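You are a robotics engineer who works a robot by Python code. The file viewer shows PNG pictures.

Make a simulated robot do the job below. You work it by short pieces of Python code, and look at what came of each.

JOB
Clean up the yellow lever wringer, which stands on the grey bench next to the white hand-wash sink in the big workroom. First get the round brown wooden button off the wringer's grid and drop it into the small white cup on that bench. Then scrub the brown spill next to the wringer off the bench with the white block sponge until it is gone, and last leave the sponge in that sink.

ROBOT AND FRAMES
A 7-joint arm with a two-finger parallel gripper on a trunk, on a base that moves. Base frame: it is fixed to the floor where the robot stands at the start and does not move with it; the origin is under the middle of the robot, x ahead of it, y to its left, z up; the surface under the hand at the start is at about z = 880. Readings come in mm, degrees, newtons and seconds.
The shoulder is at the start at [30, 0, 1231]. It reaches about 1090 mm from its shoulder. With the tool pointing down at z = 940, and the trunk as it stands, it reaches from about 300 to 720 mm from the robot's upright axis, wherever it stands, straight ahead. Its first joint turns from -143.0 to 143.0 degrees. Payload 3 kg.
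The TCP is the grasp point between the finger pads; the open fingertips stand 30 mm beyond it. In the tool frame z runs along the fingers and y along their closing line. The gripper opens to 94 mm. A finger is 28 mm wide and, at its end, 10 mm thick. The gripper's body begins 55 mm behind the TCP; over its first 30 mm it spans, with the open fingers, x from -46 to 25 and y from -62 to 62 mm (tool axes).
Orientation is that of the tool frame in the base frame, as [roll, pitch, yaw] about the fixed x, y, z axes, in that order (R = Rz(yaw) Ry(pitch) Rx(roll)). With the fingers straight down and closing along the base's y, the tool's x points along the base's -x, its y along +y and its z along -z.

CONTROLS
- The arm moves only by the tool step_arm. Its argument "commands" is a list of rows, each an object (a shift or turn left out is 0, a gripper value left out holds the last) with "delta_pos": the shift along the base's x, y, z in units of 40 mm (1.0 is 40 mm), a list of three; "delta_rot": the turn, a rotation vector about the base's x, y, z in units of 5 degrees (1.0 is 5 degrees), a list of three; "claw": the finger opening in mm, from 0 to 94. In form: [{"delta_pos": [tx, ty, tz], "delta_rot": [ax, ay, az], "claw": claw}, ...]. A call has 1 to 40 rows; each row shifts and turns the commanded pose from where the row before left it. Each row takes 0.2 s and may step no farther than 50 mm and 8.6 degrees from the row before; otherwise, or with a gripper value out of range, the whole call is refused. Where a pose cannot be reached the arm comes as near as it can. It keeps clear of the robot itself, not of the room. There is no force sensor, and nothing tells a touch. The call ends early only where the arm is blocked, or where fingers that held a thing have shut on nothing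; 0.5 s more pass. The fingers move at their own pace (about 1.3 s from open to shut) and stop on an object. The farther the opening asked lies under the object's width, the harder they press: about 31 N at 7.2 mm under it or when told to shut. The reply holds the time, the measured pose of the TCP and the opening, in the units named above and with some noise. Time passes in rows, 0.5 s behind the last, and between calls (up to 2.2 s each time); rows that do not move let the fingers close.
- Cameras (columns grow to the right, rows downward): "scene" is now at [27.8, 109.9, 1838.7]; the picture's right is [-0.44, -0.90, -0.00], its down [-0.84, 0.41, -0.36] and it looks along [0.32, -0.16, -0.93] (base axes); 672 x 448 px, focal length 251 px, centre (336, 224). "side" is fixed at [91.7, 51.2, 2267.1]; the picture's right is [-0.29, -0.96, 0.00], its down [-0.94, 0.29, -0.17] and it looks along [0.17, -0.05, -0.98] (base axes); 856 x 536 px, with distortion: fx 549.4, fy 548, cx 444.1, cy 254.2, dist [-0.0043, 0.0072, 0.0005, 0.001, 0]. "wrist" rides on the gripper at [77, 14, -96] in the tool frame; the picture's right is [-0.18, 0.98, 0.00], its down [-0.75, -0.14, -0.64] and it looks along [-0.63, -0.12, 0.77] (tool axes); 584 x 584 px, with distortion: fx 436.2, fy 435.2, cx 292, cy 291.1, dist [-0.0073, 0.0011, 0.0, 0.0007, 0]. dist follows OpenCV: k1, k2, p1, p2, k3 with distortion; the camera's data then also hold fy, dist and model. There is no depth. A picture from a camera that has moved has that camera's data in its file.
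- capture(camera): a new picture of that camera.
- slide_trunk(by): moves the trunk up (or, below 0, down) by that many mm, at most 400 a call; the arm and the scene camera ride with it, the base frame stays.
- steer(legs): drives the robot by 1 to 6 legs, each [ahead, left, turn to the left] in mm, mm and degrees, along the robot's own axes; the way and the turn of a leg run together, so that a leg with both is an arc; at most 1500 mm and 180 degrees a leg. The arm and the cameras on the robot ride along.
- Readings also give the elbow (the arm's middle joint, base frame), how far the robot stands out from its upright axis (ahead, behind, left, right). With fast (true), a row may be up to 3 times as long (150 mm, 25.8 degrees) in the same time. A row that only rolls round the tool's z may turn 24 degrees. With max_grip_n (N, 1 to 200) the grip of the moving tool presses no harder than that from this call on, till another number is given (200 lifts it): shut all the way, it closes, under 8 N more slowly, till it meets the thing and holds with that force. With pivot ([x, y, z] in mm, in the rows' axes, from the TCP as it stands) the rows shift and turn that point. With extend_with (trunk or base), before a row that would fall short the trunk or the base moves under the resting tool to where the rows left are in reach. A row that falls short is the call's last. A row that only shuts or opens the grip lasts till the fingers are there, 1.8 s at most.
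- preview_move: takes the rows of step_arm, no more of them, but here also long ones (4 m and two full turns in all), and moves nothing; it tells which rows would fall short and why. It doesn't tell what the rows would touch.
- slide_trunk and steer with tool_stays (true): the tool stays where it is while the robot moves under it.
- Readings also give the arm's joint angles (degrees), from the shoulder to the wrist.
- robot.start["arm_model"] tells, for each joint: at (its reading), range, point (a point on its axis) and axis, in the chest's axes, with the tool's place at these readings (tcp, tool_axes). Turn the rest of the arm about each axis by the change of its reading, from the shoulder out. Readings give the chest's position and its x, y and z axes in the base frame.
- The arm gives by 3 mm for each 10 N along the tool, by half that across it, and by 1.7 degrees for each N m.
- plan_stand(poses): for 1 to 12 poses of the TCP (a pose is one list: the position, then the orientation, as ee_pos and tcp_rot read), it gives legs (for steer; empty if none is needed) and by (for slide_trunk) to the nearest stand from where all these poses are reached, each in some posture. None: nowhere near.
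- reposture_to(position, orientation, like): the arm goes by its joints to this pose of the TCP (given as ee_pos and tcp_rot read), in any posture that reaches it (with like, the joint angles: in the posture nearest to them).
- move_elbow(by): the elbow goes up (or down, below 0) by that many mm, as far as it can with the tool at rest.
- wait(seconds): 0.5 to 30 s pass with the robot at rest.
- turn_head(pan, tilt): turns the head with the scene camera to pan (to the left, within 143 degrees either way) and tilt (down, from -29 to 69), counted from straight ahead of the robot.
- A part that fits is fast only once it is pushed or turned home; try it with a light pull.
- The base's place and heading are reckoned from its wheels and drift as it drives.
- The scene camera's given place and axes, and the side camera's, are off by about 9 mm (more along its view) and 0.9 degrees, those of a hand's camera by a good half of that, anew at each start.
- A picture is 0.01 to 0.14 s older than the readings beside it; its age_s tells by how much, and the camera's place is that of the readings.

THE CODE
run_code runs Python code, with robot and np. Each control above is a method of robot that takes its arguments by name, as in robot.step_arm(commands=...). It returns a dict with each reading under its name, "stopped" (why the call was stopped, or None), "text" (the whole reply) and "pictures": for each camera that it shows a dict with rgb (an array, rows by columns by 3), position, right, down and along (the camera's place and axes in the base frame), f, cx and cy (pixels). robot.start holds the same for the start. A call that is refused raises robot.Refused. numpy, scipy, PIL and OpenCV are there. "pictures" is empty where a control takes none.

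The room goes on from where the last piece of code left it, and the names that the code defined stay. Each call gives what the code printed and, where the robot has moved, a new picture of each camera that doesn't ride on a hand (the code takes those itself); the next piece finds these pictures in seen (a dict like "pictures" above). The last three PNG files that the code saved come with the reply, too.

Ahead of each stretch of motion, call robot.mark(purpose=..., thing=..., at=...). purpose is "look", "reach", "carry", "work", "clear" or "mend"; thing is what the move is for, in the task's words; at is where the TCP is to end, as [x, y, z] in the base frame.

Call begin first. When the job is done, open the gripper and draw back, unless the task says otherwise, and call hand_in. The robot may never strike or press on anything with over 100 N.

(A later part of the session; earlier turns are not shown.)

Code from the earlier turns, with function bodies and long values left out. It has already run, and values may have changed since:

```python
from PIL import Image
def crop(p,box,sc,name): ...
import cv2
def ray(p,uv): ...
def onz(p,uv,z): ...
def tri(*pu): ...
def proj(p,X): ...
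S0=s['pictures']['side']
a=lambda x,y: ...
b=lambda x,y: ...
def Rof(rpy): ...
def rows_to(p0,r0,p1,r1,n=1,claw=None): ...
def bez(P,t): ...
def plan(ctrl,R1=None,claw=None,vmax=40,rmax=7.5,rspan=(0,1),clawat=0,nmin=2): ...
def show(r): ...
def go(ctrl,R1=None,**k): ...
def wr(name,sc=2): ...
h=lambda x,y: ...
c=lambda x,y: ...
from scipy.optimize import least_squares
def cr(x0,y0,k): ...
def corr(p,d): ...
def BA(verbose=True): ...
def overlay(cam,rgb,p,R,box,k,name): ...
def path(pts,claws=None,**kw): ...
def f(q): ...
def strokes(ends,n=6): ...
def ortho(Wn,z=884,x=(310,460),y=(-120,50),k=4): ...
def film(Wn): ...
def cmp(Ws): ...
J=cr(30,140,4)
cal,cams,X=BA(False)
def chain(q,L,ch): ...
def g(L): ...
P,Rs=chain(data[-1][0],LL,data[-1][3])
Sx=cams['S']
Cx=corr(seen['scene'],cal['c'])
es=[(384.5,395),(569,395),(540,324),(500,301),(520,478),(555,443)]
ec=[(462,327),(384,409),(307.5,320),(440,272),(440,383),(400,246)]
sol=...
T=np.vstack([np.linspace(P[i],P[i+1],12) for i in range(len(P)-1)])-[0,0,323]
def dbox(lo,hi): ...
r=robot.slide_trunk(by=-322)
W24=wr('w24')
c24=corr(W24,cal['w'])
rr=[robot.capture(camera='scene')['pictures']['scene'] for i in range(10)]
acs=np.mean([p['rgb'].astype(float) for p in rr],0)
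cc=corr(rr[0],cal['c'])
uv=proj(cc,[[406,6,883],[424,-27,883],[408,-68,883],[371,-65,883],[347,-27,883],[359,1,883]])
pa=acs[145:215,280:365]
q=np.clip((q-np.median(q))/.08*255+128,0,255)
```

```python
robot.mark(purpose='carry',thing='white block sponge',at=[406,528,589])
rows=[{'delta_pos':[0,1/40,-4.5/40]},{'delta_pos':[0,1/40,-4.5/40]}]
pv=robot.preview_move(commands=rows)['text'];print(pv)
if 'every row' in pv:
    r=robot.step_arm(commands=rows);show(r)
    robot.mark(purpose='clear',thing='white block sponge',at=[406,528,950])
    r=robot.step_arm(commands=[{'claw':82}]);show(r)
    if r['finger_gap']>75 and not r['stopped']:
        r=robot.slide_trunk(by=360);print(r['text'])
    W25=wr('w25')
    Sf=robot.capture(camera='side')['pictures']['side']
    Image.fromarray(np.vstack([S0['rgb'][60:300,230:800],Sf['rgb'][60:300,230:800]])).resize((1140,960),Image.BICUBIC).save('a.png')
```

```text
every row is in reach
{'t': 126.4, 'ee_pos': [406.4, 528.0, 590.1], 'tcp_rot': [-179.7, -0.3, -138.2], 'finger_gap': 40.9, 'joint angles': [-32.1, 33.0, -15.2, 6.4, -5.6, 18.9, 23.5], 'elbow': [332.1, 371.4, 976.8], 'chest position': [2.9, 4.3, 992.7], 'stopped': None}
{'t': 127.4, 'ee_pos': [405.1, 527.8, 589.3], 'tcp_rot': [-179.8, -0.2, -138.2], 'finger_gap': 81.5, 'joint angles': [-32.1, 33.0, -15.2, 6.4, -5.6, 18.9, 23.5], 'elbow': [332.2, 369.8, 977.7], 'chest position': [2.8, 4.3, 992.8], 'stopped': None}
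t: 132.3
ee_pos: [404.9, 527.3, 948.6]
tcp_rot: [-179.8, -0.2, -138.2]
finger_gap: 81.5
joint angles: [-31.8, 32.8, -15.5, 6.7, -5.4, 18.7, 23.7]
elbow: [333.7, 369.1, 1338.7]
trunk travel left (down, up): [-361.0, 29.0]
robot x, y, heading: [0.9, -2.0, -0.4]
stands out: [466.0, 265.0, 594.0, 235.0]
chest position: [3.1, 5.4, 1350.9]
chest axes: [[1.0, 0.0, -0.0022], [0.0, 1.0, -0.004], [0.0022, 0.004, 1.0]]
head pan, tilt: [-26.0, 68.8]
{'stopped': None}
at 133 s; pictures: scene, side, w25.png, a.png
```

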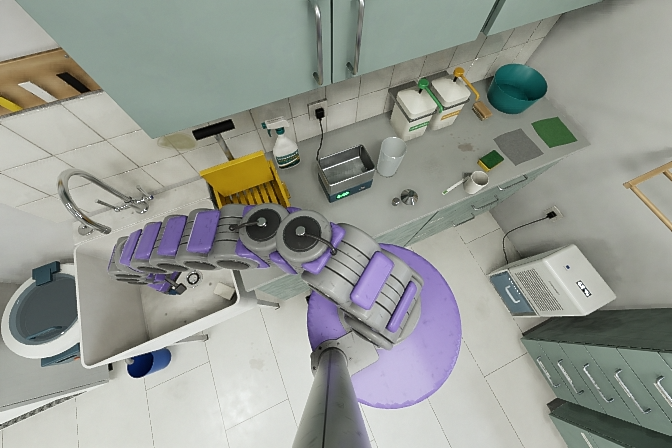

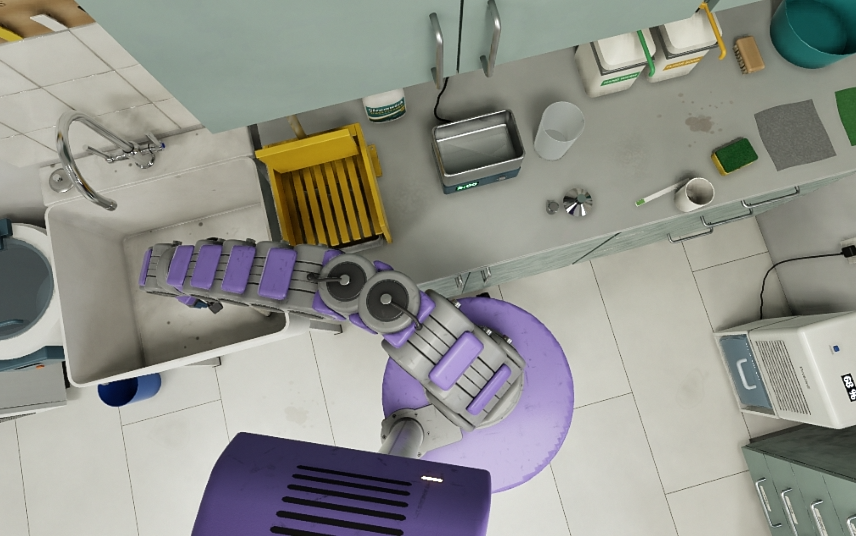

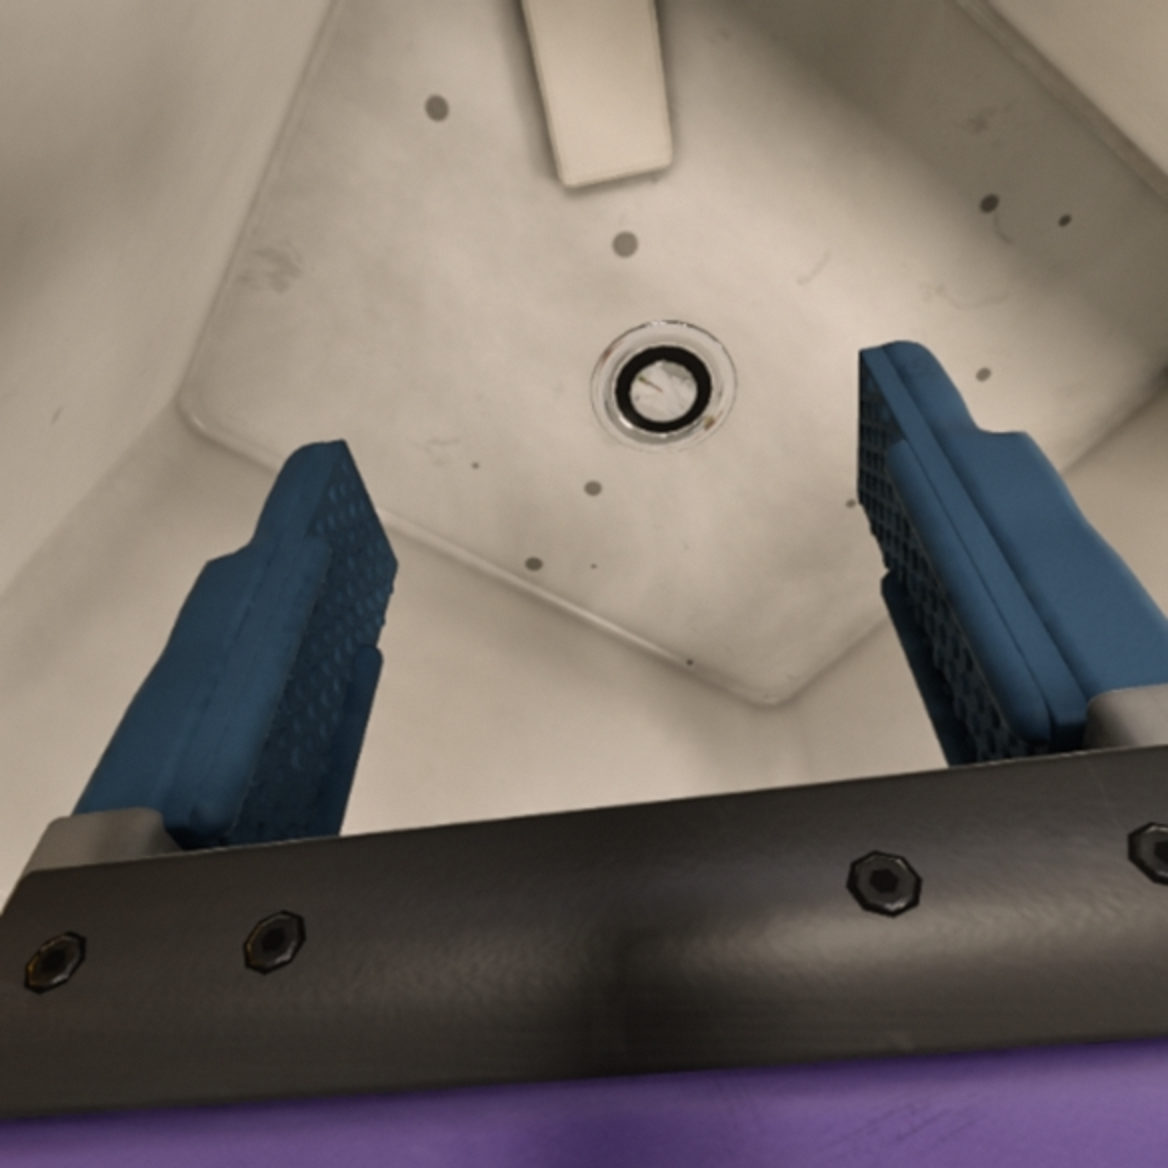

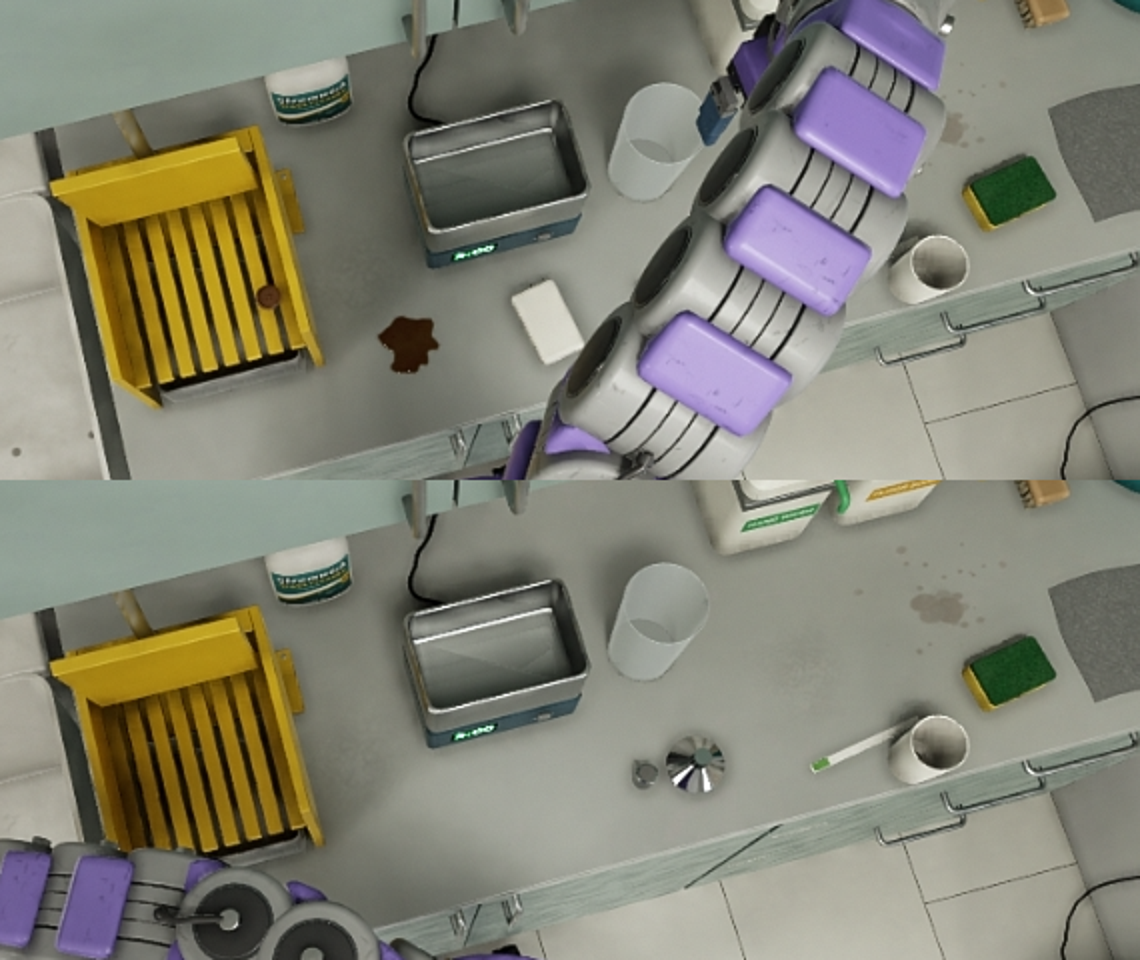

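Request:
hand_in()

```text
Handed in.
```

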